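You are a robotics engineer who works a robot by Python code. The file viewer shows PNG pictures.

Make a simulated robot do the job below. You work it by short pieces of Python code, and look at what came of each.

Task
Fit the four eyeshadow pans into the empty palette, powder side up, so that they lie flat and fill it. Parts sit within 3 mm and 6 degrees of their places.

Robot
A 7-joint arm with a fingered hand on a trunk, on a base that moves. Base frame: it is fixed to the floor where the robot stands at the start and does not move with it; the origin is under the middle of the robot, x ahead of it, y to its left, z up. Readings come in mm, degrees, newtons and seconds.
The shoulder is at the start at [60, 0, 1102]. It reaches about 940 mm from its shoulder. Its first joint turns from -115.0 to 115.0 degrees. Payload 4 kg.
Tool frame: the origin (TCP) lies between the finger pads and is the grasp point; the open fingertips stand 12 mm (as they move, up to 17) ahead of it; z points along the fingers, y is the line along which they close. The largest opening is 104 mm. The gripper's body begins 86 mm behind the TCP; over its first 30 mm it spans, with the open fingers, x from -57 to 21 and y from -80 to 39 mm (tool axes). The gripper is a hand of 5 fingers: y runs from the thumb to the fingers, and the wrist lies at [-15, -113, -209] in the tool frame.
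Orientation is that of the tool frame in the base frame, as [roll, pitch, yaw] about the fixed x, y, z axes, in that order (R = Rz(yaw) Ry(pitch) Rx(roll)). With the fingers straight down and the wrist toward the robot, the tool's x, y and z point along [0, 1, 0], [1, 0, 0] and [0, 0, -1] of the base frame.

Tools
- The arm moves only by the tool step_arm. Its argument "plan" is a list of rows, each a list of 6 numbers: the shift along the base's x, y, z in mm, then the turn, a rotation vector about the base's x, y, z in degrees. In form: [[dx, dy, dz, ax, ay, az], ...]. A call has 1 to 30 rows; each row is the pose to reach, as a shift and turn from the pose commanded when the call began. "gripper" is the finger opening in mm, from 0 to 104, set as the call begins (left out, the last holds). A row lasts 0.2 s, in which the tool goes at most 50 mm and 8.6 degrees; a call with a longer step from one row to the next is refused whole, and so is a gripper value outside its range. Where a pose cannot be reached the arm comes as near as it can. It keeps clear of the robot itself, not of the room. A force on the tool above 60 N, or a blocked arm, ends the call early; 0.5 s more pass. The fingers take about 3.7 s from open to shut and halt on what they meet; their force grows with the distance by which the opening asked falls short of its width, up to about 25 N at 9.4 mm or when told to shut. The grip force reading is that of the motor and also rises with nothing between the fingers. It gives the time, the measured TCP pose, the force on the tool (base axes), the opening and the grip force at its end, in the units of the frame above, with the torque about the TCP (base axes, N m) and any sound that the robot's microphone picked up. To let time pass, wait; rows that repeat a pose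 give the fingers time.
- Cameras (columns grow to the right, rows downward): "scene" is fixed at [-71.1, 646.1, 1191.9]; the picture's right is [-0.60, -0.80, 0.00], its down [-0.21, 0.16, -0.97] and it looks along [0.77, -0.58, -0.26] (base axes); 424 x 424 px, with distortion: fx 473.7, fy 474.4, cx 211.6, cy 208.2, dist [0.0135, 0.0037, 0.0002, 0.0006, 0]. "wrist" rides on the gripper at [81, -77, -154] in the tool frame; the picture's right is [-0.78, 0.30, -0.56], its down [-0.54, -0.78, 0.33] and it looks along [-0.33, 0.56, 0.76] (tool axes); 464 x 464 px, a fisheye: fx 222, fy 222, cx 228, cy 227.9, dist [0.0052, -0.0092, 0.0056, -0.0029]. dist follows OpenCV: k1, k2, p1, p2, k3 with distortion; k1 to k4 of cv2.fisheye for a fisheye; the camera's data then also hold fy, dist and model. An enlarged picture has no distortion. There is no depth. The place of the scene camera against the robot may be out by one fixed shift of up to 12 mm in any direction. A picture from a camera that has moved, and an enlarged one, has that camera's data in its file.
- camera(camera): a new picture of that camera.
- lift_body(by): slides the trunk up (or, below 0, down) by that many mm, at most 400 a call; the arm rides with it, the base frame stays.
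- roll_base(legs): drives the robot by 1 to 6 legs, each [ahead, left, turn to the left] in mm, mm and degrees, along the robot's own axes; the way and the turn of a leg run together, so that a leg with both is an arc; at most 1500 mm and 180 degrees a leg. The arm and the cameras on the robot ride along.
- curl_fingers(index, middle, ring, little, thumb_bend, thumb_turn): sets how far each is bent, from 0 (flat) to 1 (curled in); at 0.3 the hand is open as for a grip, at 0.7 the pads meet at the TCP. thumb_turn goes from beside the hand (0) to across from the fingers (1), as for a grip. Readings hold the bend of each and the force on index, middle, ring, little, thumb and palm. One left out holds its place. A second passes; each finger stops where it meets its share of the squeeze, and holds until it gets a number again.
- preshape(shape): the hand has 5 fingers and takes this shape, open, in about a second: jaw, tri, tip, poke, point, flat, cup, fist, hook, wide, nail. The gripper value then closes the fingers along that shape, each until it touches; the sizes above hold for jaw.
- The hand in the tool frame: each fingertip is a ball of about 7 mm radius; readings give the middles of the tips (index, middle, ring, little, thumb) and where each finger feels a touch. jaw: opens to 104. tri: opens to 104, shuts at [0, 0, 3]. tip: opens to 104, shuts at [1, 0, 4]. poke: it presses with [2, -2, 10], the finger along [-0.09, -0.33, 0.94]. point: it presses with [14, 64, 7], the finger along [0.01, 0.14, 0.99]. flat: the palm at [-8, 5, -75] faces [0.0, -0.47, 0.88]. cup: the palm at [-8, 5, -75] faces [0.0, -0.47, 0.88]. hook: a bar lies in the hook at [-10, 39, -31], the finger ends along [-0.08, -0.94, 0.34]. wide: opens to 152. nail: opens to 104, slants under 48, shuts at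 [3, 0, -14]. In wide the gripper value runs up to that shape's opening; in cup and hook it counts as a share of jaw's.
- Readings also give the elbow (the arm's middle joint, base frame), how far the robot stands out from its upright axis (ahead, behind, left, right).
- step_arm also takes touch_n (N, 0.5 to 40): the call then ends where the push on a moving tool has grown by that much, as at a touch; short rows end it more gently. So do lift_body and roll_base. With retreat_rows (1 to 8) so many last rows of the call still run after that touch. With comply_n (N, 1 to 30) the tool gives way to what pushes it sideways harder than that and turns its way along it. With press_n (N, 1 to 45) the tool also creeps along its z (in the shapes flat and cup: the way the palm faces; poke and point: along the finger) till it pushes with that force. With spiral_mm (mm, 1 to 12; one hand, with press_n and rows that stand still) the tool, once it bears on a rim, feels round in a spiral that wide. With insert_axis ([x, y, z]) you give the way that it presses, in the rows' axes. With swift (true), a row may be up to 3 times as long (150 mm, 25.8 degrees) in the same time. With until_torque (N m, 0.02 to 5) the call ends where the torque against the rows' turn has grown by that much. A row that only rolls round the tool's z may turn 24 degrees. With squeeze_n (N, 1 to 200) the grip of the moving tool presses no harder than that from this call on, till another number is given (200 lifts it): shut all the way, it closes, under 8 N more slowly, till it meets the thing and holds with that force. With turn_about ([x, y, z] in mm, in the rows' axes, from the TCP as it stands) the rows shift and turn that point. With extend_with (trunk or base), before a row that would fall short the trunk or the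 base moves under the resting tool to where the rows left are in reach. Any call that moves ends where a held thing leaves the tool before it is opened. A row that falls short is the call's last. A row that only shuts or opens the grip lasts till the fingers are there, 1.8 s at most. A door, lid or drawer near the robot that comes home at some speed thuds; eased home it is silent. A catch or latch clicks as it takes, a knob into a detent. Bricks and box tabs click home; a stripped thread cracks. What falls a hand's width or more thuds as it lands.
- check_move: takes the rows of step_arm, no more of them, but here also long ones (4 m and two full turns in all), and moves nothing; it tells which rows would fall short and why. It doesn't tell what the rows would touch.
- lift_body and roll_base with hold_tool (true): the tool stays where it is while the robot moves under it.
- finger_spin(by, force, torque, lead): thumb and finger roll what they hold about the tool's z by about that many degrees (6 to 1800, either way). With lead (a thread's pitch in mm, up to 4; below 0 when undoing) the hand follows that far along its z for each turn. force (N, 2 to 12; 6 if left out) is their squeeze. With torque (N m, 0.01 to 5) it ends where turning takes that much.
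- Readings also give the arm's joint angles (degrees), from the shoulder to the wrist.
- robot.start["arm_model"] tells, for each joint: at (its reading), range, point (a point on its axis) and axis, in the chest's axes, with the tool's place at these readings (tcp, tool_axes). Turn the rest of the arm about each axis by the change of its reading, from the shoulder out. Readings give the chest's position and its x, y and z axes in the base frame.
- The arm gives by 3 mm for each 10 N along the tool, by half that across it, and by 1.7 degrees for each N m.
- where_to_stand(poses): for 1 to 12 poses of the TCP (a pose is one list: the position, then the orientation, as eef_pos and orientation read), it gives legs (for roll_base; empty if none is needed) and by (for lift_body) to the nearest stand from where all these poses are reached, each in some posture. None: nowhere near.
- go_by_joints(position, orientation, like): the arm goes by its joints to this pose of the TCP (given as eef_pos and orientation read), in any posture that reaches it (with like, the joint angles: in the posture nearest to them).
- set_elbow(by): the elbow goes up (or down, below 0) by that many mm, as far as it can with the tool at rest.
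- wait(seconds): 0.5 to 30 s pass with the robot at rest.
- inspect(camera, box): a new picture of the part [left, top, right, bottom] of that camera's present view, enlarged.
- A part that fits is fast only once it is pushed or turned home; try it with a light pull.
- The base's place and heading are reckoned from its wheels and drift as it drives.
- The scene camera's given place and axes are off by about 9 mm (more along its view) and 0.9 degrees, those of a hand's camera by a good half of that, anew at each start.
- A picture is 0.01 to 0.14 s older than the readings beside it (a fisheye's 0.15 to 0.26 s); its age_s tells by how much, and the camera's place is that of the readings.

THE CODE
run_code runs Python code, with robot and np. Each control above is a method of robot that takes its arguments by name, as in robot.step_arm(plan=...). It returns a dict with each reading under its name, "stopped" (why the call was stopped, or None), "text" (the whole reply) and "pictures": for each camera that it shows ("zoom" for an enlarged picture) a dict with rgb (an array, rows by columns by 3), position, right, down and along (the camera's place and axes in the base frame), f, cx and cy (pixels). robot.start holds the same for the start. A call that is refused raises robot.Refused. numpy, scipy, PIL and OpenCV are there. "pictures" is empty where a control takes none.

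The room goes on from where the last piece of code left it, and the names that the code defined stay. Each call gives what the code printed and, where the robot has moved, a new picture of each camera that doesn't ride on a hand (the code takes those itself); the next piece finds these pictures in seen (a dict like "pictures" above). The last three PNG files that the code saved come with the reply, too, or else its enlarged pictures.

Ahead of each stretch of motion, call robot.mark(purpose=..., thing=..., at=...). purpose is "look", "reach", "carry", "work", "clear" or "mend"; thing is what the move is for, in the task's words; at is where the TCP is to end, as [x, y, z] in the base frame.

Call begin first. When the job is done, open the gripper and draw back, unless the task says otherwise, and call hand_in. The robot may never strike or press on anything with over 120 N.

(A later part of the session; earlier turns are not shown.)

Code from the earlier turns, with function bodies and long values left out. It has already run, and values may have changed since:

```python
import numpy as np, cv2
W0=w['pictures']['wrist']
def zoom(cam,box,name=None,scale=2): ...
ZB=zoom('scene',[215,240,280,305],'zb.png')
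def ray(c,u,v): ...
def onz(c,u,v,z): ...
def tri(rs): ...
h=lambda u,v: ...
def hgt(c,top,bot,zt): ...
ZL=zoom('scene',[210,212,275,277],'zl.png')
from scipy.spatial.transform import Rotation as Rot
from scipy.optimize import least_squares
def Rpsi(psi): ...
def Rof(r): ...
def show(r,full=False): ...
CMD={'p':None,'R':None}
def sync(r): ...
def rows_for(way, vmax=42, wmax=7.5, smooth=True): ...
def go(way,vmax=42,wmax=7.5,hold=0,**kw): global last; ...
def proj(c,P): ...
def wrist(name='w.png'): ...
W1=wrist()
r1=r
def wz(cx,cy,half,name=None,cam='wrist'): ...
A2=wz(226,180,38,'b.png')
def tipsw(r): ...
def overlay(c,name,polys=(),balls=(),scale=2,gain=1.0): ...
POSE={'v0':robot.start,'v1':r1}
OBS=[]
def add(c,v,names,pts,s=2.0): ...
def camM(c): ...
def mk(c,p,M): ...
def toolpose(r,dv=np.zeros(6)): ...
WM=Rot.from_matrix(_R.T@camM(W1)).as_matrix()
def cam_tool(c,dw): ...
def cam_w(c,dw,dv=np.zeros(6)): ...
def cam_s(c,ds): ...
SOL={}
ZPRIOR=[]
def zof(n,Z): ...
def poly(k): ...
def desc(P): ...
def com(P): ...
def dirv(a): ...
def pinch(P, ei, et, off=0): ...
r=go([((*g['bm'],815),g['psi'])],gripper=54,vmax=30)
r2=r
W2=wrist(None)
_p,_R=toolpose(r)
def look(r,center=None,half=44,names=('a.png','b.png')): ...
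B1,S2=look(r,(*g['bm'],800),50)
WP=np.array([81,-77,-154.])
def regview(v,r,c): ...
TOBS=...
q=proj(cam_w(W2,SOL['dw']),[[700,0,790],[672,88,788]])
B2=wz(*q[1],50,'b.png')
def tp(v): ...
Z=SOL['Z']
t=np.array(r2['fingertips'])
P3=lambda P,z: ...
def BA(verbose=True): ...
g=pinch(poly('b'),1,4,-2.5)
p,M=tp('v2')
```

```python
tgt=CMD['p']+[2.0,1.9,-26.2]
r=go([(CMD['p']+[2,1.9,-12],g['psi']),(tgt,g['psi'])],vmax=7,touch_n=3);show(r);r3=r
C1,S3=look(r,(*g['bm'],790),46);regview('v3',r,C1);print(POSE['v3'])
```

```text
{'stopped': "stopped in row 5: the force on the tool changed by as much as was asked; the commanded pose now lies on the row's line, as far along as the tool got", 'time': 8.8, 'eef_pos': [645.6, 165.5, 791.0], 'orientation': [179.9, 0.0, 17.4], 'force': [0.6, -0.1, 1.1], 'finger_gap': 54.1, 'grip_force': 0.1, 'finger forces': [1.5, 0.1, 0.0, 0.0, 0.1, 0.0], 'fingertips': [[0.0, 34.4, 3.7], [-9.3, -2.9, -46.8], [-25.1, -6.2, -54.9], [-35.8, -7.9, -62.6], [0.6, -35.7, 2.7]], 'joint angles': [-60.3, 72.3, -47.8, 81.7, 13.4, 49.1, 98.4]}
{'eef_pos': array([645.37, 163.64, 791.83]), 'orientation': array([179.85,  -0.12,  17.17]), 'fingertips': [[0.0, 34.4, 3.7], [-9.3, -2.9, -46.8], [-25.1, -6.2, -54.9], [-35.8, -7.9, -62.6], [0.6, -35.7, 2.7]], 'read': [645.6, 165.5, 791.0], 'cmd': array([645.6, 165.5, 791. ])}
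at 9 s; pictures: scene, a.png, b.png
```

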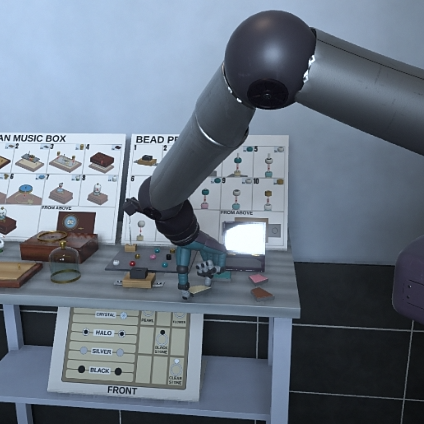

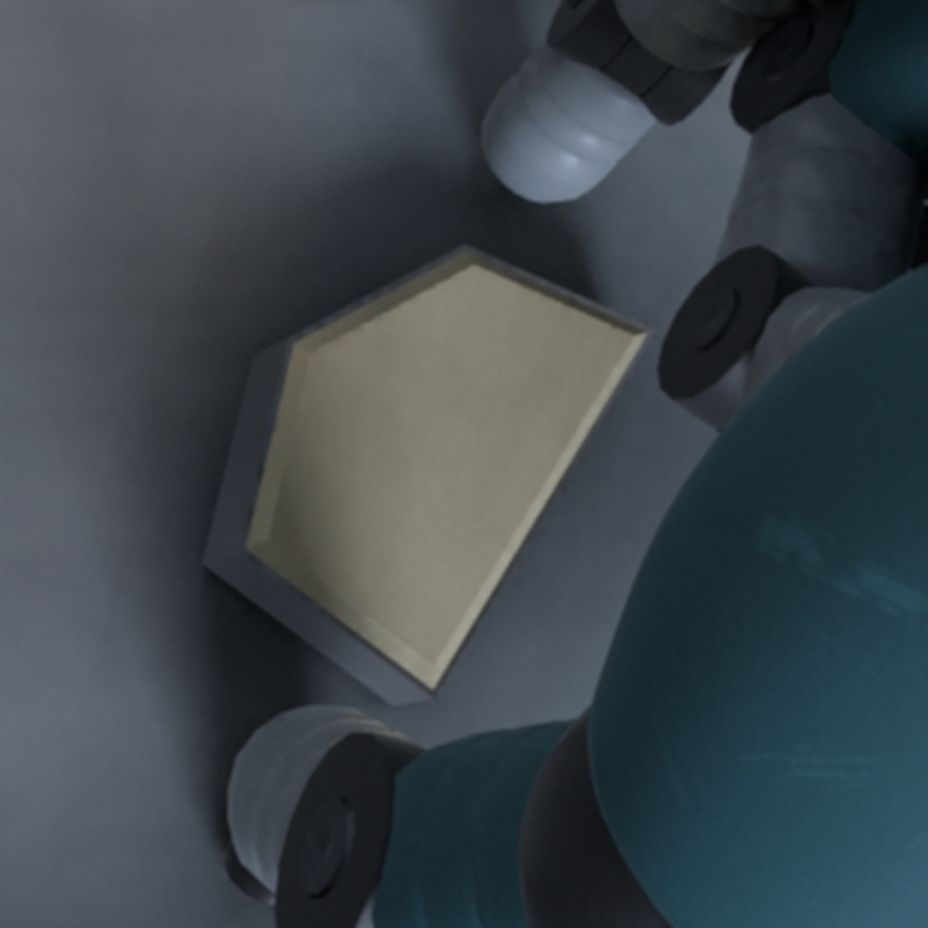

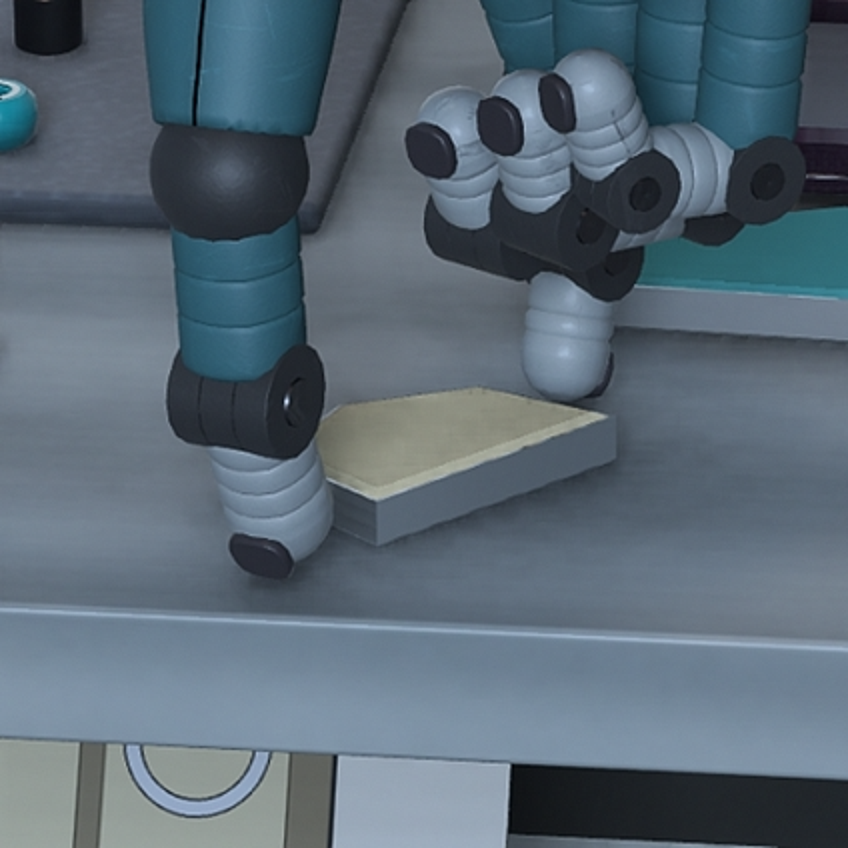

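```python
add(C1,'v3','b0 b1 b2 b3 b4 b4_ b0_ b3_',[(435,695),(653,330),(467,243),(292,340),(242,548),(202,564),(395,708),(255,358)])
TOBS+=[(C1,True,'v3',0,h(546,139),2),(C1,True,'v3',4,h(322,800),4),(S3,False,'v3',0,h(566,358),2),(S3,False,'v3',4,h(278,513),3)]
BA();g=pinch(poly('b'),1,4,-2.5);print(g)
p,M=tp('v3');print(p,[p+M@(t[i]+SOL['dt'][('v3',i)]) for i in (0,4)]);print(r3['text'])
```

```text
dw [-0.51 -0.84 -4.5  -0.11  0.13  0.33] +- [0.73 1.28 1.05 0.17 0.12 0.22] 
ds [3.83 8.96 0.55 0.36 0.21 0.44] 
Z [780.5    7.15   9.58   4.58] +- [0.74 0.12 0.36 0.49]
{'v0': [2.0, 1.89, 0.23, -0.04, 0.01, -0.04], 'v1': [0.92, 0.32, -0.96, 0.08, -0.04, -0.13], 'v2': [-1.27, -0.14, 0.97, -0.02, 0.0, 0.2], 'v3': [0.04, -0.37, -0.15, -0.01, -0.01, 0.0]} {('v0', 0): [-0.0, 0.0, -0.1], ('v0', 1): [0.1, -0.0, 0.3], ('v0', 4): [-0.0, 0.0, -0.2], ('v1', 0): [0.4, 1.8, -0.5], ('v1', 4): [-0.6, 0.3, -0.3], ('v2', 0): [0.1, -1.1, 0.5], ('v2', 4): [-0.0, 3.0, 0.2], ('v3', 0): [0.1, 0.6, 0.2], ('v3', 4): [-0.1, 1.5, -0.0]}
rms 0.5869162247422963 [('v1', 'i4', [1.3, 1.9]), ('v1', 'i4f', [-3.0, -1.4])] tips [ 0.49  0.83 -0.95 -0.17 -0.07  0.28  0.18 -0.91  0.01  0.54  0.23  0.13
 -1.88 -0.8   1.65 -0.31 -1.23  0.93 -1.21  0.44  1.26 -1.77  0.48  0.04
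 -0.41  0.08 -0.31  0.04  0.09 -0.25]
{'psi': np.float64(-72.84622520466071), 'mid': array([643.12, 162.6 ]), 'w': np.float64(41.161484928851934), 'info': [(np.float64(16.1), np.float64(23.1)), (np.float64(17.3), np.float64(22.5))], 'bi': array([652.02, 136.86]), 'bt': array([635.78, 189.96]), 'bm': array([643.9 , 163.41])}
[645.41 163.27 791.67] [array([655.83, 129.86, 787.86]), array([635.81, 196.13, 788.9 ])]
time: 8.8
eef_pos: [645.6, 165.5, 791.0]
orientation: [179.9, 0.0, 17.4]
force: [0.6, -0.1, 1.1]
wrist_torque: [-0.06, -0.02, 0.0]
finger_gap: 54.1
grip_force: 0.1
shape: tip
bend: [0.49, 0.93, 0.95, 0.96, 0.49, 1.0]
finger forces: [1.5, 0.1, 0.0, 0.0, 0.1, 0.0]
fingertips: [[0.0, 34.4, 3.7], [-9.3, -2.9, -46.8], [-25.1, -6.2, -54.9], [-35.8, -7.9, -62.6], [0.6, -35.7, 2.7]]
touch: [[2.7, 37.0, 11.8], -, -, -, -]
joint angles: [-60.3, 72.3, -47.8, 81.7, 13.4, 49.1, 98.4]
elbow: [313.7, 290.0, 1208.1]
joints allow a turn about the tool's z of: [100.0, -360.0]
trunk travel left (down, up): [-682.0, 308.0]
robot x, y, heading: [85.9, -1.8, -0.0]
stands out: [591.0, 276.0, 364.0, 276.0]
chest position: [90.3, 2.8, 1102.0]
chest axes: [[1.0, 0.0007, -0.0013], [-0.0007, 1.0, -0.002], [0.0013, 0.002, 1.0]]
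stopped in row 5: the force on the tool changed by as much as was asked; the commanded pose now lies on the row's line, as far along as the tool got
at 9 s; pictures: none, as the robot has not moved
```

```python
r=go([(CMD['p']+[-1.3,0.2,0.9],None)],hold=3,gripper=0,squeeze_n=4);show(r,True);r4=r
D1,S4=look(r,(*g['bm'],790),46)
```

```text
time: 10.2
eef_pos: [644.8, 164.2, 792.3]
orientation: [-180.0, 0.0, 17.4]
force: [0.4, -0.7, -0.1]
mean force: [0.09, -0.04, 0.03]
wrist_torque: [-0.01, -0.01, 0.03]
finger_gap: 39.1
grip_force: 3.3
shape: tip
bend: [0.56, 0.95, 0.97, 0.98, 0.55, 1.0]
finger forces: [2.6, 0.0, 0.0, 0.0, 2.5, 0.0]
fingertips: [[-0.5, 25.1, 4.1], [-8.2, -3.4, -50.0], [-25.7, -7.3, -58.1], [-37.8, -7.7, -64.7], [-0.1, -28.1, 3.1]]
touch: [[-1.2, 19.9, 5.0], -, -, -, [-1.3, -20.3, 4.6]]
joint angles: [-60.5, 72.1, -47.8, 82.1, 13.4, 49.0, 98.5]
elbow: [311.3, 293.1, 1213.5]
joints allow a turn about the tool's z of: [100.0, -360.0]
trunk travel left (down, up): [-682.0, 308.0]
robot x, y, heading: [85.9, -1.8, -0.0]
stands out: [589.0, 276.0, 365.0, 276.0]
chest position: [90.4, 2.8, 1102.0]
chest axes: [[1.0, 0.0006, -0.0015], [-0.0007, 1.0, -0.002], [0.0015, 0.002, 1.0]]
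at 10 s; pictures: scene, a.png, b.png
```

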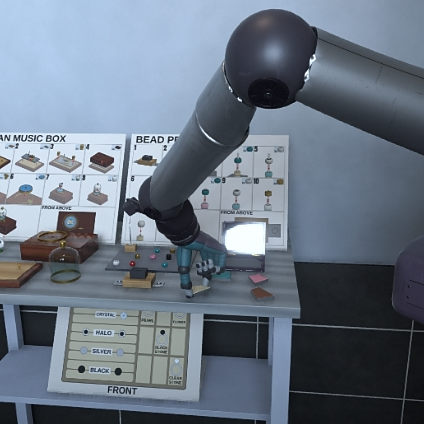

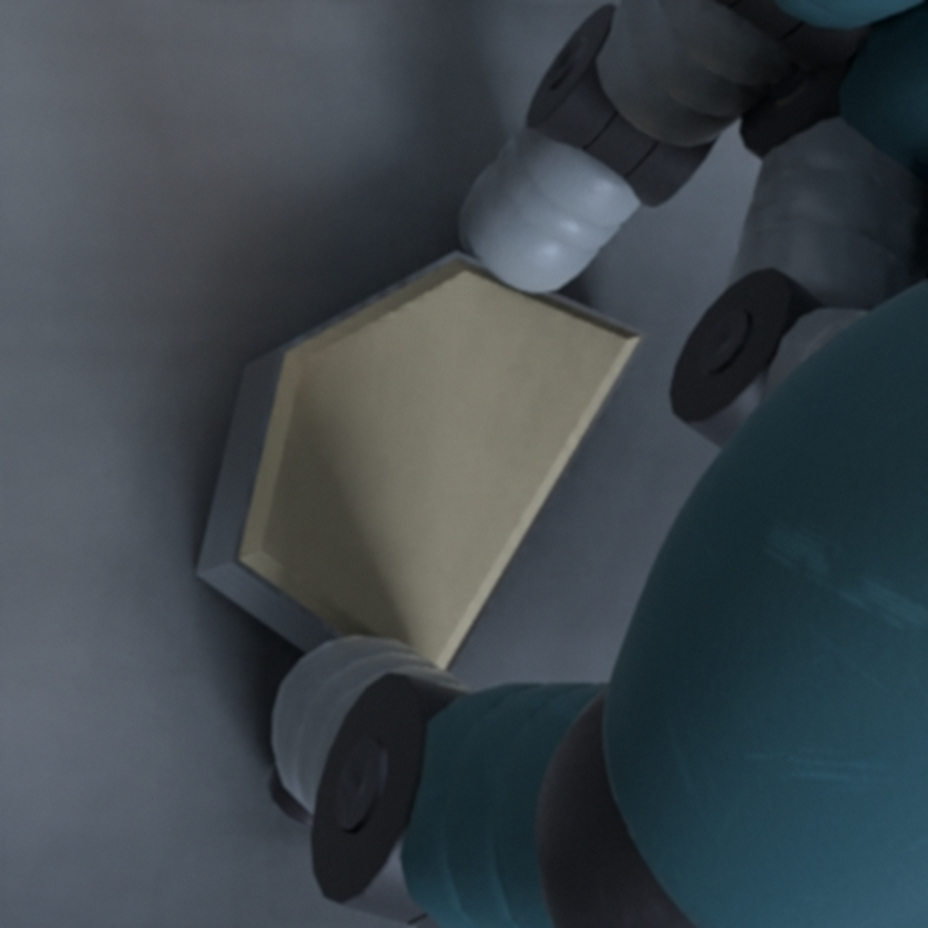

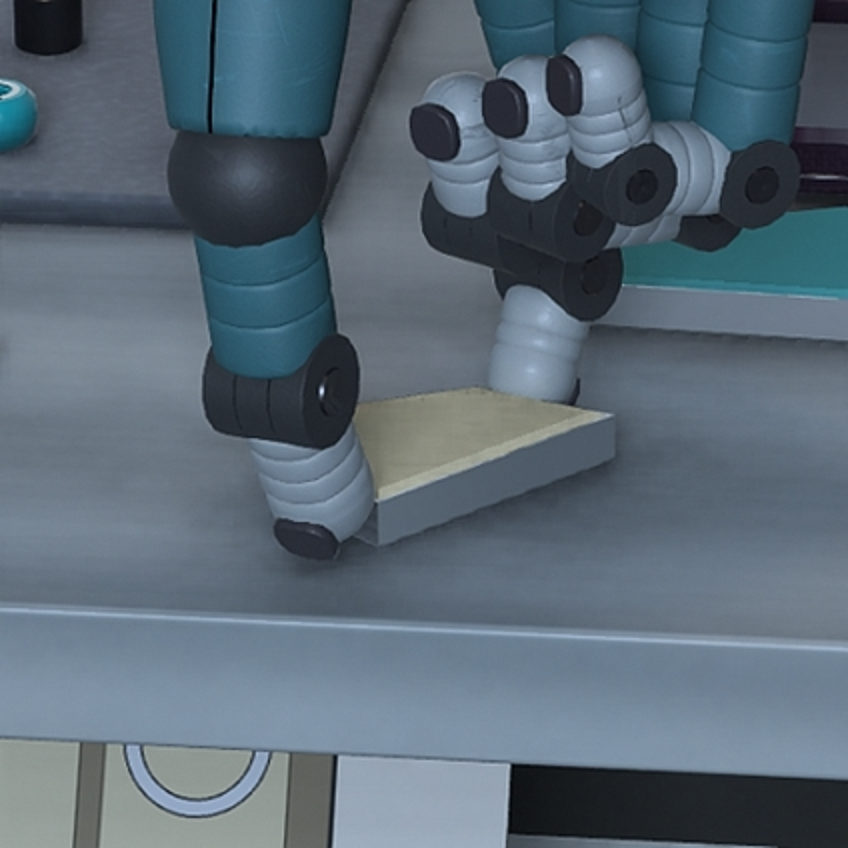

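```python
regview('v4',r4,D1)
add(D1,'v4','b1 b2 b3 b4 b4_ b3_',[(645,334),(459,250),(284,349),(236,560),(196,573),(246,367)])
BA(False)
def palette_fit():
    I=poly('i');O=poly('o')
    def model(x):
        W,H,c,b=x[3:];R=np.c_[dirv(x[2]),dirv(x[2]+90)]
        return np.array([[0,0],[W,0],[W,H-c],[W-c,H],[0,H],[-b,-b],[W+b,-b],[W+b,H+b],[-b,H+b]])@R.T+x[:2]
    s=least_squares(lambda x:(model(x)-np.r_[I,O]).ravel(),[707,50,-133,85,61,16,7]);print(s.x,s.fun);return s.x
PAL=palette_fit()
def toP(P): return (np.array(P)[...,:2]-PAL[:2])@np.c_[dirv(PAL[2]),dirv(PAL[2]+90)]
def fromP(Q): return np.array(Q)@np.c_[dirv(PAL[2]),dirv(PAL[2]+90)].T+PAL[:2]
CS=lambda c:cam_s(c,SOL['ds']);CW=lambda c,v:cam_w(c,SOL['dw'],SOL['dv'][v])
for a,(c,b) in [((178,119),(W1,(456,238))),((728,136),(W1,(541,287))),((165,533),(A2,(203,165))),((717,554),(A2,(735,417)))]:
    p,e=tri([ray(CS(ZL),*h(*a)),ray(CW(c,'v1'),*h(*b))]);print(toP(p),p[2],e[0])
def rot2(a): return np.c_[dirv(a),dirv(a+90)]
def layout(wall=0.8):
    W,H,c=PAL[3:6];S={k:poly(k)-com(poly(k)) for k in 'brtp'};I=np.array([[0,0],[W,0],[W,H-c],[W-c,H],[0,H]])
    def pl(x): return {k:S[k]@rot2(x[3*i+2]).T+x[3*i:3*i+2] for i,k in enumerate('brtp')}
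    def dist(P,i,Q):
        e=P[(i+1)%len(P)]-P[i];e/=np.linalg.norm(e);return (Q-P[i])@np.array([e[1],-e[0]])
    def res(x):
        L=pl(x);R=[]
        for k,i,w in [('b',1,1),('b',2,2),('b',3,3),('r',1,3),('r',2,4),('t',2,0),('t',3,1),('p',0,4),('p',1,0)]:
            R+=list(-dist(I,w,L[k][[i,(i+1)%len(L[k])]])-wall)
        for k,i,m,j in [('b',0,'t',0),('r',0,'b',4),('r',3,'p',3),('t',1,'p',2)]:
            R+=list(.5*(dist(L[k],i,L[m][[j,(j+1)%len(L[m])]])-x[12]))
        return R
    s=least_squares(res,[65,45,64,23,48,182,58,15,-68,17,16,0,1]);print('gap',s.x[12],s.fun);return pl(s.x),s.x
LAY,lx=layout();print(lx);print({k:v.round(1).tolist() for k,v in LAY.items()})
p,M=tp('v4');rotb=lx[2]+PAL[2];tcp_t=fromP(lx[:2])+rot2(rotb)@(p[:2]-com(poly('b')));print(rotb,tcp_t,toP(tcp_t),p,SOL['Z'])
```

```text
[ 707.53   50.75 -133.02   85.5    61.19   16.44    7.3 ] [ 0.23 -0.65 -0.15 -0.41  0.36 -0.08  0.32  0.13  0.52  0.03 -0.02 -0.07
 -0.78  0.34 -0.23  0.46 -0.24  0.23]
[-6.45 97.02] 863.9128847370009 0.8082368686139363
[ 92.47 104.97] 859.6313147731856 1.1387641375915083
[-6.95 72.89] 791.7268468963026 0.1198616093446988
[92.98 72.51] 791.9545372323629 0.032348393712671154
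Traceback (most recent call last):
  File "code21", line 30, in <module>
    LAY,lx=layout();print(lx);print({k:v.round(1).tolist() for k,v in LAY.items()})
           ~~~~~~^^
  File "code21", line 29, in layout
    s=least_squares(res,[65,45,64,23,48,182,58,15,-68,17,16,0,1]);print('gap',s.x[12],s.fun);return pl(s.x),s.x
  File "code21", line 27, in res
    R+=list(.5*(dist(L[k],i,L[m][[j,(j+1)%len(L[m])]])-x[12]))
                            ~~~~^^^^^^^^^^^^^^^^^^^^^
IndexError: index 3 is out of bounds for axis 0 with size 3
at 10 s; pictures: none, as the robot has not moved
```

```python
add(ZB,None,'p2',[(571,448)],4);BA(False);PAL=palette_fit()
LAY,lx=layout();print(lx);print({k:v.round(1).tolist() for k,v in LAY.items()})
p,M=tp('v4');rotb=lx[2]+PAL[2];tcp_t=fromP(lx[:2])+rot2(rotb)@(p[:2]-com(poly('b')));print(rotb,tcp_t,toP(tcp_t),p,SOL['Z'])
HAND=[((0,27,4),8),((3,36,-13),10),((7,48,-36),11),((12,35,-75),13),((0,-30,3),9),((2,-42,-18),11),((5,-55,-48),13),((5,-55,-90),22),((0,10,-100),25),((-40,20,-90),20),((-48,28,-35),11),((-30,25,-25),11),((-45,-10,-110),20),((81,-77,-154),28),((-15,-70,-150),45),((-15,-113,-209),55)]
def clear(pos,psi):
    R=psi if isinstance(psi,Rot) else Rpsi(psi);out=[]
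    for q,rad in HAND:
        w=np.array(pos)+R.apply(q);u,v=toP(w);z=w[2]
        a=np.array([u,v-72.5,z-791.8]);e=np.array([0,np.sin(.36),np.cos(.36)]);n=np.array([np.clip(u,-8,93.5),0,0])+np.clip(a@e,0,77)*e
        out.append(np.linalg.norm(a-n)-rad)
    return round(min(out),1),int(np.argmin(out))
psi0=CMD['R'].as_euler('xyz',degrees=True)[2]-90;psit=psi0+rotb
way=[(CMD['p']+[0,0,24],None),((*(tcp_t-dirv(PAL[2]+90)*28),826),psit),((*tcp_t,811),psit)]
print([clear(*o) for o in rows_for(way)],clear((*tcp_t,799),psit))
```

```text
[ 707.53   50.75 -133.02   85.5    61.19   16.44    7.3 ] [ 0.23 -0.65 -0.15 -0.41  0.36 -0.08  0.32  0.13  0.52  0.03 -0.02 -0.07
 -0.78  0.34 -0.23  0.46 -0.24  0.23]
gap 1.561675274870533 [ 0.22 -0.11 -0.26  0.11 -0.09 -0.04 -0.05  0.12  0.2  -0.12 -0.06 -0.13
  0.11  0.08  0.25 -0.14 -0.35  0.35 -0.16 -0.3   0.07  0.12 -0.01  0.08
  0.41 -0.21]
[ 65.31  43.18  63.98  23.22  46.49 182.64  57.98  14.99 -66.93  15.91
  16.58  -1.43   1.56]
{'b': [[42.4, 38.9], [84.5, 21.5], [84.8, 44.7], [68.5, 60.5], [48.9, 60.4]], 'r': [[36.6, 25.6], [47.1, 60.4], [1.0, 60.3], [0.7, 39.1]], 't': [[84.6, 20.2], [42.4, 37.9], [31.3, 0.7], [84.6, 0.7]], 'p': [[1.0, 37.1], [0.7, 0.4], [28.9, 1.2], [37.0, 23.8]]}
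-69.04130790718519 [694.56 -24.22] [63.66 41.67] [643.69 163.78 792.42] [780.25   7.18   9.59   4.58]
[(np.float64(151.8), 2), (np.float64(142.8), 2), (np.float64(132.6), 2), (np.float64(123.1), 2), (np.float64(114.0), 2), (np.float64(105.5), 2), (np.float64(97.2), 1), (np.float64(88.1), 1), (np.float64(78.5), 0), (np.float64(64.6), 4), (np.float64(41.3), 4), (np.float64(21.4), 4)] (np.float64(17.7), 4)
at 10 s; pictures: none, as the robot has not moved
```

```python
robot.mark(purpose='carry',thing='beige eyeshadow pan',at=[float(tcp_t[0]),float(tcp_t[1]),800])
way=[(CMD['p']+[0,0,12],None),(CMD['p']+[2,-8,30],psi0-4),((*(tcp_t-dirv(PAL[2]+90)*22),826),psit+6),((*tcp_t,809),psit)]
r=go(way,vmax=28);show(r);r5=r
E1,S5=look(r,(*fromP([52,36]),795),56);regview('v5',r,E1);print(POSE['v5'])
```

```text
{'stopped': 'stopped in row 4: the held thing left the tool; the commanded pose is now the measured one', 'time': 11.2, 'eef_pos': [650.2, 132.0, 823.3], 'orientation': [179.9, 0.0, 4.6], 'force': [1.1, 0.4, 0.1], 'finger_gap': 20.3, 'grip_force': 0.0, 'finger forces': [0.0, 0.0, 0.0, 0.0, 0.1, 0.1], 'fingertips': [[-0.2, 18.1, 4.9], [-9.0, -3.6, -47.8], [-24.8, -7.3, -54.9], [-34.8, -9.6, -61.5], [0.3, -18.2, 3.2]], 'joint angles': [-56.8, 70.3, -50.3, 79.7, 15.0, 58.3, 102.8]}
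{'eef_pos': array([649.46, 131.36, 824.75]), 'orientation': array([179.8 ,  -0.02,   4.48]), 'fingertips': [[-0.2, 18.1, 4.9], [-9.0, -3.6, -47.8], [-24.8, -7.3, -54.9], [-34.8, -9.6, -61.5], [0.3, -18.2, 3.2]], 'read': [650.2, 132.0, 823.3], 'cmd': array([650.2, 132. , 823.3])}
at 12 s; pictures: scene, a.png, b.png
```

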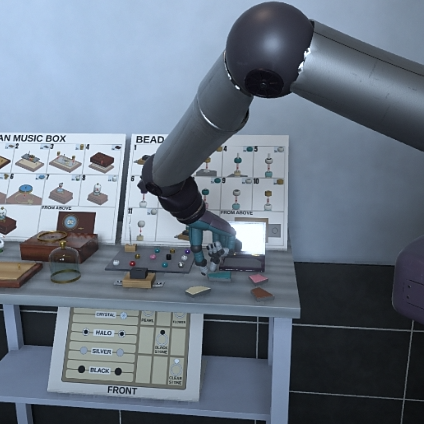

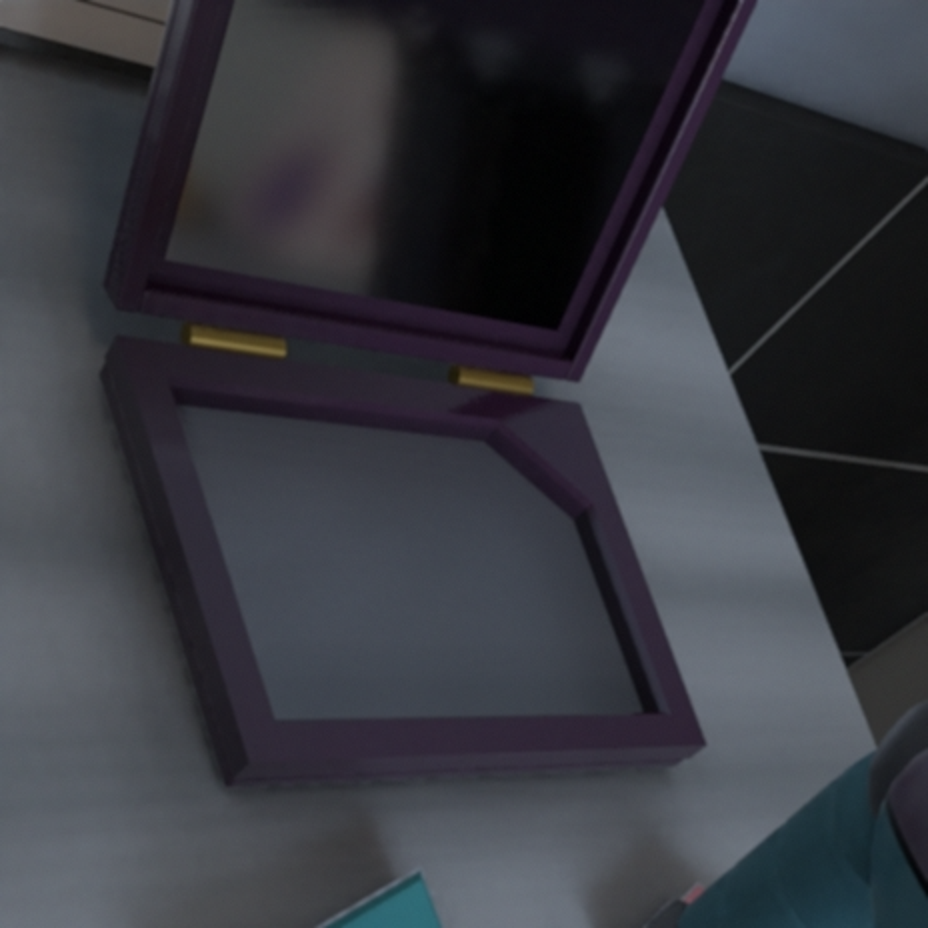

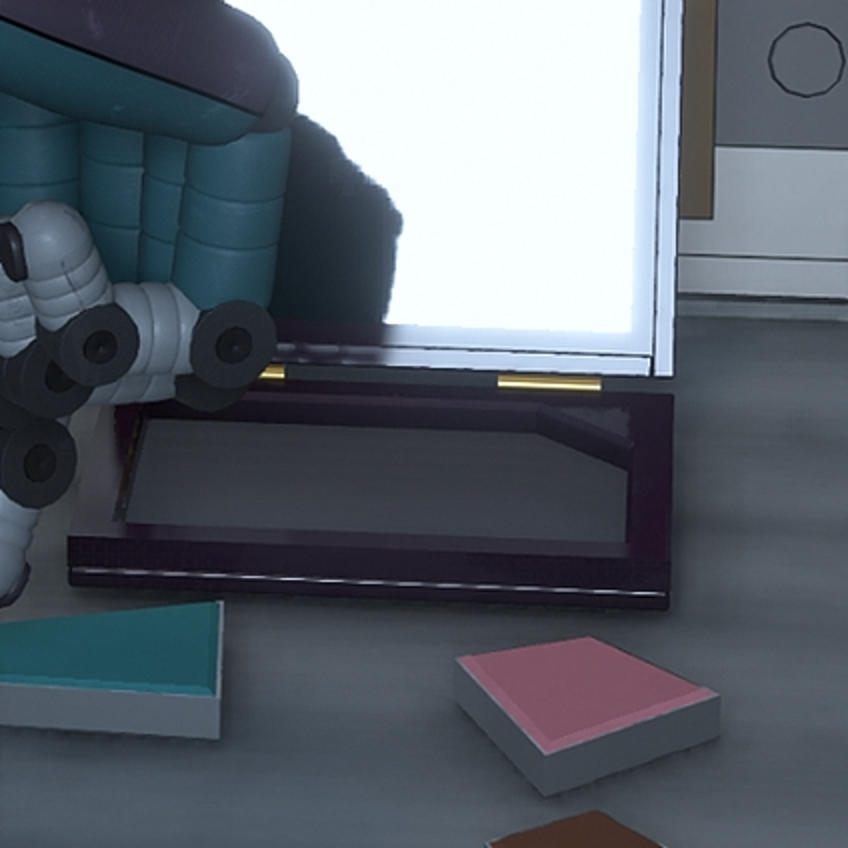

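```python
E2,S6=look(r,(*com(poly('b')),788),46)
Z=SOL['Z']
overlay(cam_w(E2,SOL['dw']),'a.png',[P3(poly('b'),Z[0]+Z[1])]);overlay(CS(S6),'b.png',[P3(poly('b'),Z[0]+Z[1])])
E3=wz(*proj(cam_w(wrist(None),SOL['dw']),POSE['v5']['eef_pos'])[0],40,'c.png');print(r5['text'])
```

```text
time: 11.2
eef_pos: [650.2, 132.0, 823.3]
orientation: [179.9, 0.0, 4.6]
force: [1.1, 0.4, 0.1]
wrist_torque: [0.0, -0.02, -0.03]
finger_gap: 20.3
grip_force: 0.0
shape: tip
bend: [0.61, 0.93, 0.95, 0.96, 0.62, 1.0]
finger forces: [0.0, 0.0, 0.0, 0.0, 0.1, 0.1]
fingertips: [[-0.2, 18.1, 4.9], [-9.0, -3.6, -47.8], [-24.8, -7.3, -54.9], [-34.8, -9.6, -61.5], [0.3, -18.2, 3.2]]
joint angles: [-56.8, 70.3, -50.3, 79.7, 15.0, 58.3, 102.8]
elbow: [328.1, 276.7, 1220.2]
joints allow a turn about the tool's z of: [90.0, -120.0]
trunk travel left (down, up): [-682.0, 308.0]
robot x, y, heading: [85.9, -1.8, -0.0]
stands out: [589.0, 276.0, 353.0, 276.0]
chest position: [90.8, 2.5, 1102.0]
chest axes: [[1.0, 0.0006, -0.0018], [-0.0007, 1.0, -0.0017], [0.0018, 0.0017, 1.0]]
stopped in row 4: the held thing left the tool; the commanded pose is now the measured one
at 12 s; pictures: a.png, b.png, c.png
```

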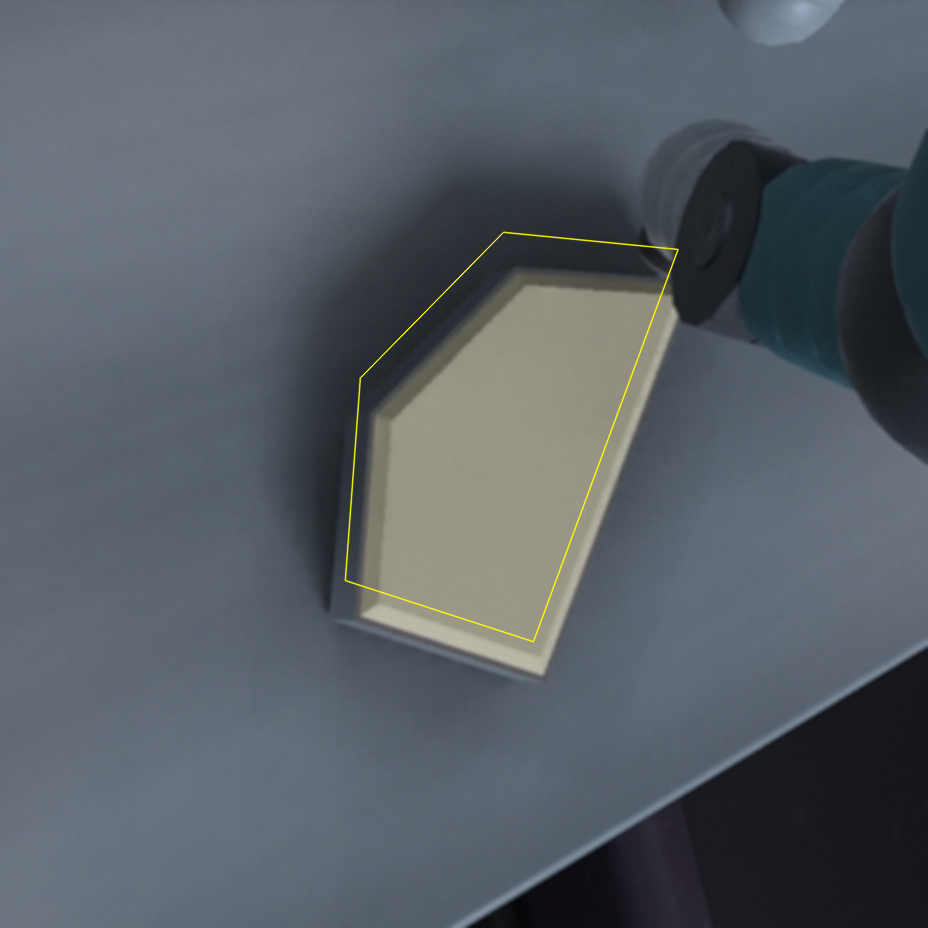

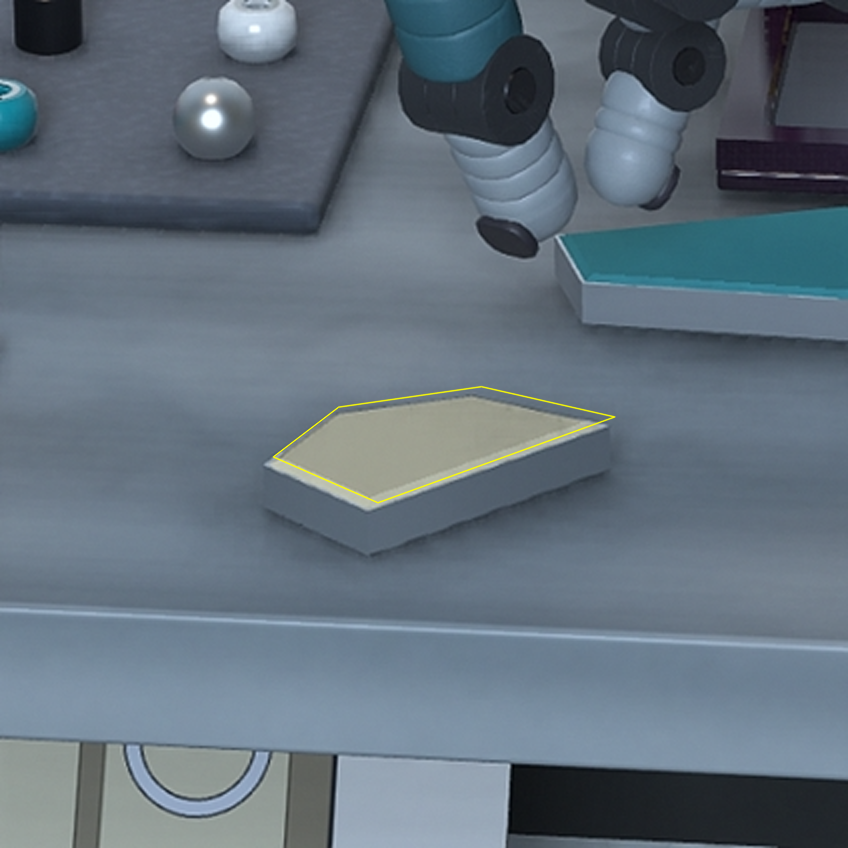

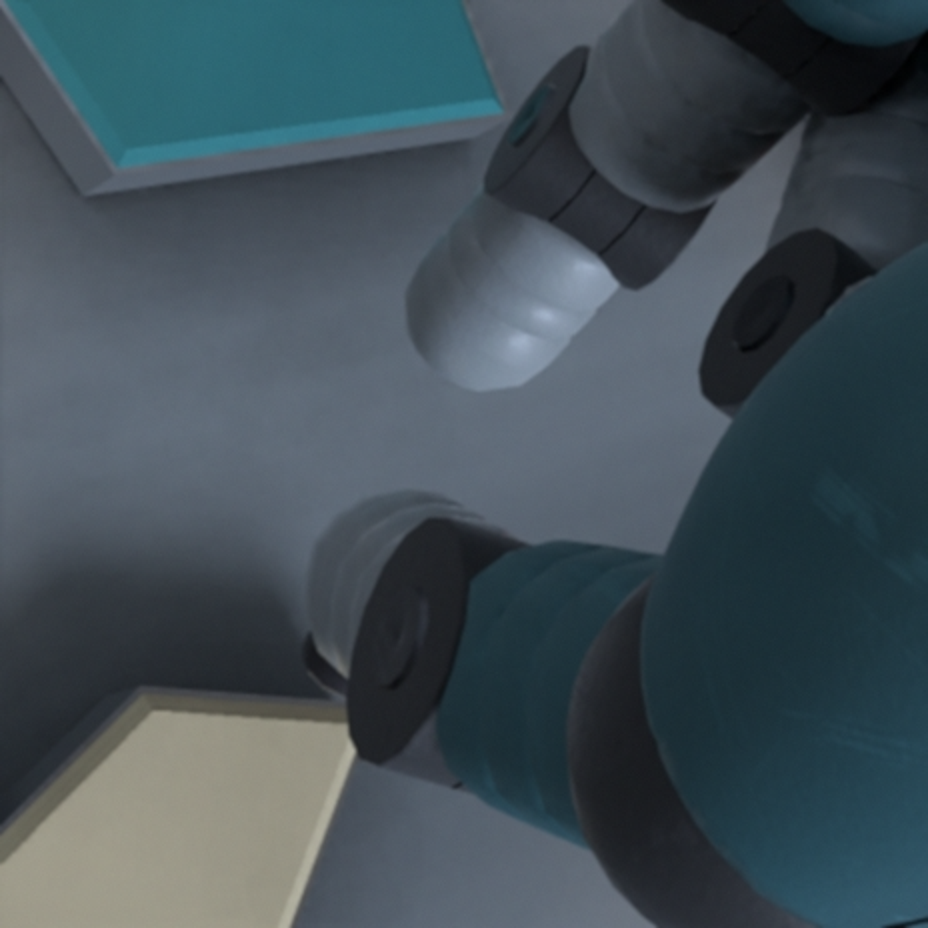

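```python
add(E1,'v5','i0 i1 i2 i3 i4 i2f i3f o0 o1 o2 o3',[(275,719),(668,714),(590,503),(502,419),(171,386),(574,518),(487,440),(247,758),(706,744),(581,403),(119,336)],3)
add(E3,'v5','t0 t1 t0_ t1_',[(115,171),(505,115),(84,196),(476,140)])
add(E2,'v5','c0 c2 c3 c4',[(546,681),(518,267),(371,414),(356,618)]);add(S6,None,'c0 c1 c4 c0_',[(369,512),(610,425),(265,465),(369,556)])
TOBS+=[(E3,True,'v5',0,h(480,315),2),(E3,True,'v5',4,h(412,598),4),(S6,False,'v5',0,h(629,165),2),(S6,False,'v5',4,h(523,192),3)]
BA();PAL=palette_fit();desc(poly('c'));g=pinch(poly('c'),1,4,-2.0);print(g,tp('v5')[0])
```

```text
dw [-0.69 -0.81 -4.35 -0.1   0.14  0.39] +- [0.68 1.19 0.94 0.15 0.11 0.21] 
ds [3.18 9.5  0.56 0.37 0.19 0.44] 
Z [780.59   7.14   9.78   4.65] +- [0.62 0.11 0.3  0.42]
{'v0': [2.15, 2.19, 0.24, -0.05, 0.0, -0.01], 'v1': [0.82, 0.73, -0.83, 0.06, -0.04, -0.1], 'v2': [-1.38, 0.23, 1.15, -0.05, -0.01, 0.24], 'v3': [-0.11, -0.1, -0.11, -0.01, -0.0, 0.04], 'v4': [-0.2, -1.07, 0.7, -0.02, -0.0, -0.11], 'v5': [0.47, -0.11, -1.06, 0.08, -0.01, 0.02]} {('v0', 0): [-0.0, 0.0, -0.1], ('v0', 1): [0.1, -0.0, 0.3], ('v0', 4): [-0.0, 0.0, -0.2], ('v1', 0): [0.2, 1.6, -0.5], ('v1', 4): [-0.7, 0.2, -0.3], ('v2', 0): [0.0, -1.3, 0.5], ('v2', 4): [-0.0, 2.9, 0.2], ('v3', 0): [0.0, 0.4, 0.2], ('v3', 4): [-0.1, 1.3, -0.0], ('v5', 0): [0.9, -5.4, 0.2], ('v5', 4): [-0.3, 5.9, -0.3]}
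rms 0.6440221610705682 [(None, 'i3', [-0.1, -2.3]), ('v1', 'i4', [1.0, 2.1]), ('v1', 'i4f', [-3.5, -1.0]), ('v4', 'b1', [0.8, 1.9]), ('v5', 't1', [2.6, 0.6]), ('v5', 't1_', [-1.8, -1.7])] tips [ 0.24  0.82 -1.09 -0.21 -0.05  0.3   0.17 -0.89  0.    0.48  0.2   0.03
 -1.92 -0.85  1.49 -0.4  -1.29  0.87 -1.45  0.33  1.16 -1.88  0.38 -0.07
 -0.49  0.04 -0.42  0.06  0.08 -0.26  0.46  0.87 -0.67 -0.41  2.68 -0.33
 -0.82  0.36]
[ 706.85   51.32 -133.15   85.51   61.26   16.2     7.28] [ 0.08 -0.47 -0.11 -0.35  0.19 -0.05 -0.05  0.29  0.59 -0.24 -0.19  0.17
 -0.28  0.11 -0.16  0.39 -0.06  0.15]
[[629.6, 184.7], [632.3, 138.8], [653.0, 149.2], [660.5, 170.7], [652.0, 188.1]] 
  L [45.94 23.11 22.77 19.39 22.57] dir [ -86.67   26.7    70.72  116.06 -171.25] int [ 95.43  66.63 135.98 134.66 107.3 ]
{'psi': np.float64(-72.27377309457916), 'mid': array([641.27, 165.96]), 'w': np.float64(40.99619257444425), 'info': [(np.float64(17.0), np.float64(23.1)), (np.float64(17.1), np.float64(22.6))], 'bi': array([650.52, 140.45]), 'bt': array([633.84, 193.2 ]), 'bm': array([642.18, 166.82])} [649.93 131.26 823.69]
at 12 s; pictures: none, as the robot has not moved
```

```python
robot.mark(purpose='mend',thing='beige eyeshadow pan',at=[642.2,166.8,791])
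def Rt(psi,tx=0,ty=0): return Rpsi(psi)*Rot.from_rotvec([tx,ty,0],degrees=True)
off=CMD['p']-tp('v5')[0];Rg=Rt(g['psi'],-0.7)
r=go([(np.r_[g['bm'],816]+off,Rg),(np.r_[g['bm'],794.5]+off,Rg)],vmax=7,wmax=3,gripper=54);show(r)
r=go([(CMD['p'],None)],hold=5,press_n=3);show(r,True);r6=r
F1,S7=look(r,(*g['bm'],790),46);regview('v6',r,F1);print(POSE['v6'])
```

```text
{'stopped': None, 'time': 14.4, 'eef_pos': [641.2, 167.7, 794.2], 'orientation': [179.3, 0.3, 17.9], 'force': [1.2, 0.7, -0.2], 'finger_gap': 53.1, 'grip_force': 0.1, 'finger forces': [0.1, 0.0, 0.0, 0.0, 0.0, 0.0], 'fingertips': [[-0.3, 34.0, 4.3], [-8.9, -2.9, -46.5], [-24.8, -7.3, -54.9], [-35.7, -9.2, -61.6], [0.0, -35.1, 3.2]], 'joint angles': [-61.2, 72.2, -47.9, 81.9, 12.7, 49.5, 99.0]}
time: 16.2
eef_pos: [642.7, 167.7, 792.1]
orientation: [179.4, 0.1, 17.8]
force: [0.0, -0.5, 3.3]
mean force: [-0.23, -0.09, 2.06]
wrist_torque: [0.15, 0.03, -0.02]
finger_gap: 53.5
grip_force: 0.0
shape: tip
bend: [0.49, 0.93, 0.95, 0.96, 0.5, 1.0]
finger forces: [0.0, 0.0, 0.1, 0.0, 3.7, 0.0]
fingertips: [[-0.3, 34.0, 4.3], [-8.9, -2.9, -46.5], [-24.8, -7.3, -54.9], [-35.7, -9.2, -61.6], [0.0, -35.1, 3.2]]
touch: [-, -, -, -, [2.9, -38.4, 12.3]]
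joint angles: [-61.0, 72.3, -47.7, 81.8, 12.9, 49.3, 99.0]
elbow: [311.8, 291.2, 1208.7]
joints allow a turn about the tool's z of: [100.0, -360.0]
trunk travel left (down, up): [-682.0, 308.0]
robot x, y, heading: [85.9, -1.8, -0.0]
stands out: [588.0, 276.0, 366.0, 276.0]
chest position: [90.2, 2.7, 1102.0]
chest axes: [[1.0, 0.0006, -0.0013], [-0.0006, 1.0, -0.0019], [0.0013, 0.0019, 1.0]]
{'eef_pos': array([640.79, 169.66, 791.2 ]), 'orientation': array([179.52,   0.11,  17.54]), 'fingertips': [[-0.3, 34.0, 4.3], [-8.9, -2.9, -46.5], [-24.8, -7.3, -54.9], [-35.7, -9.2, -61.6], [0.0, -35.1, 3.2]], 'read': [642.7, 167.7, 792.1], 'cmd': array([642.45, 167.57, 794.11])}
at 16 s; pictures: scene, a.png, b.png
```

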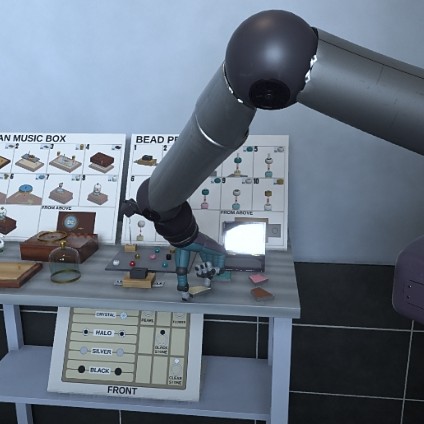

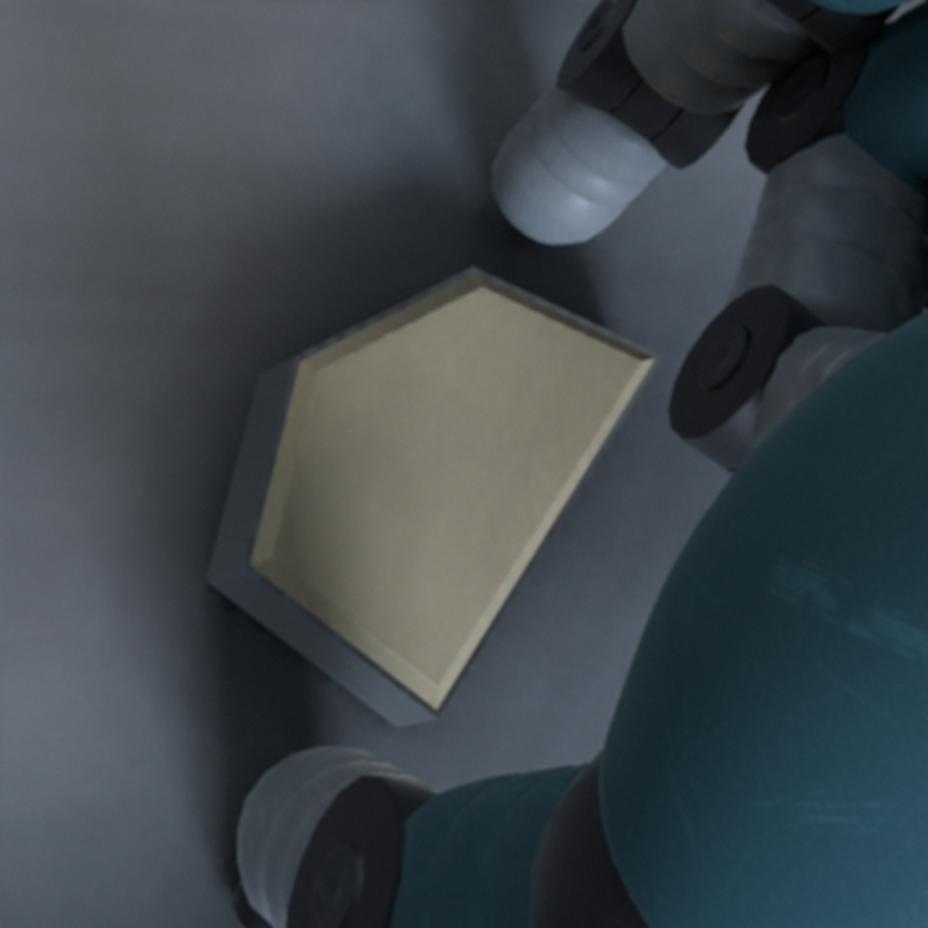

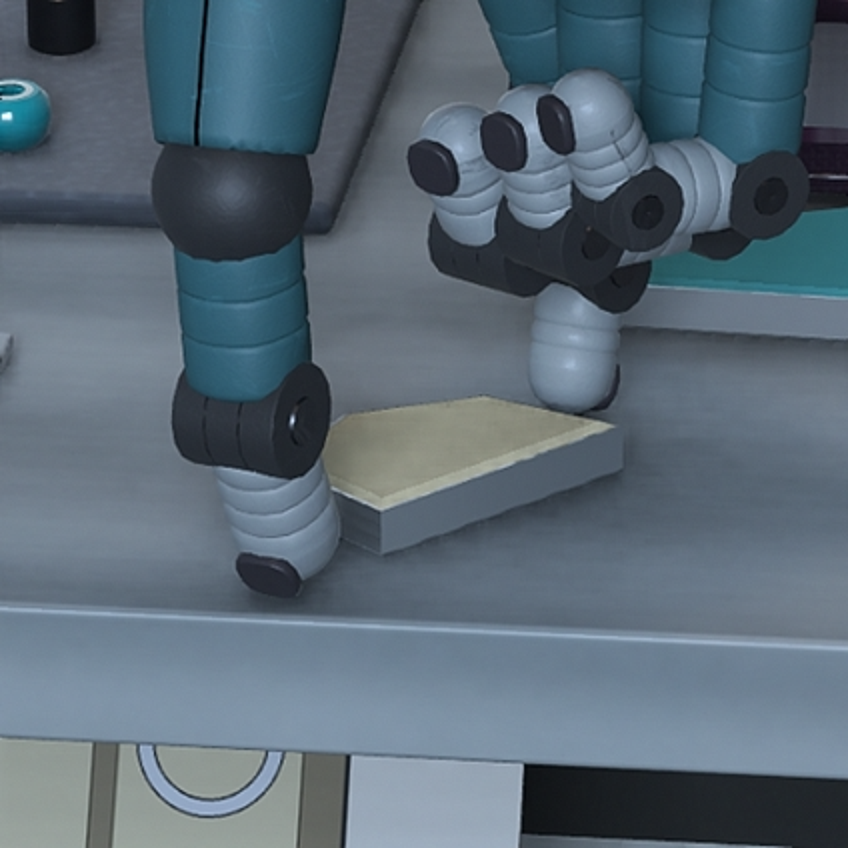

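```python
r=go([(CMD['p'],None)],hold=5,press_n=3,gripper=0,squeeze_n=5);show(r,True);r7=r
G1,S8=look(r,(*g['bm'],790),46);regview('v7',r,G1);print(POSE['v7'])
```

```text
time: 18.6
eef_pos: [643.2, 167.6, 792.3]
orientation: [179.5, 0.3, 17.9]
force: [-0.9, 1.6, 2.6]
mean force: [-0.25, 0.74, 3.07]
wrist_torque: [0.05, 0.05, 0.0]
finger_gap: 37.0
grip_force: 4.6
shape: tip
bend: [0.58, 0.99, 1.0, 1.0, 0.55, 1.0]
finger forces: [4.3, 0.1, 0.1, 0.1, 6.4, 0.0]
fingertips: [[-0.2, 22.2, 3.6], [-10.0, -2.2, -57.2], [-25.3, -5.7, -63.2], [-36.2, -6.5, -68.4], [-0.4, -29.5, 3.3]]
touch: [[-1.2, 16.7, 4.1], -, -, -, [-0.4, -25.9, 6.4]]
joint angles: [-60.9, 72.3, -47.7, 81.7, 12.8, 49.4, 98.9]
elbow: [309.3, 292.9, 1208.3]
joints allow a turn about the tool's z of: [100.0, -360.0]
trunk travel left (down, up): [-682.0, 308.0]
robot x, y, heading: [85.9, -1.8, -0.0]
stands out: [588.0, 276.0, 366.0, 276.0]
chest position: [90.1, 2.8, 1102.0]
chest axes: [[1.0, 0.0006, -0.0012], [-0.0006, 1.0, -0.002], [0.0012, 0.002, 1.0]]
{'eef_pos': array([642.88, 167.62, 792.45]), 'orientation': array([179.51,   0.2 ,  17.67]), 'fingertips': [[-0.2, 22.2, 3.6], [-10.0, -2.2, -57.2], [-25.3, -5.7, -63.2], [-36.2, -6.5, -68.4], [-0.4, -29.5, 3.3]], 'read': [643.2, 167.6, 792.3], 'cmd': array([642.45, 167.57, 794.11])}
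at 19 s; pictures: scene, a.png, b.png
```

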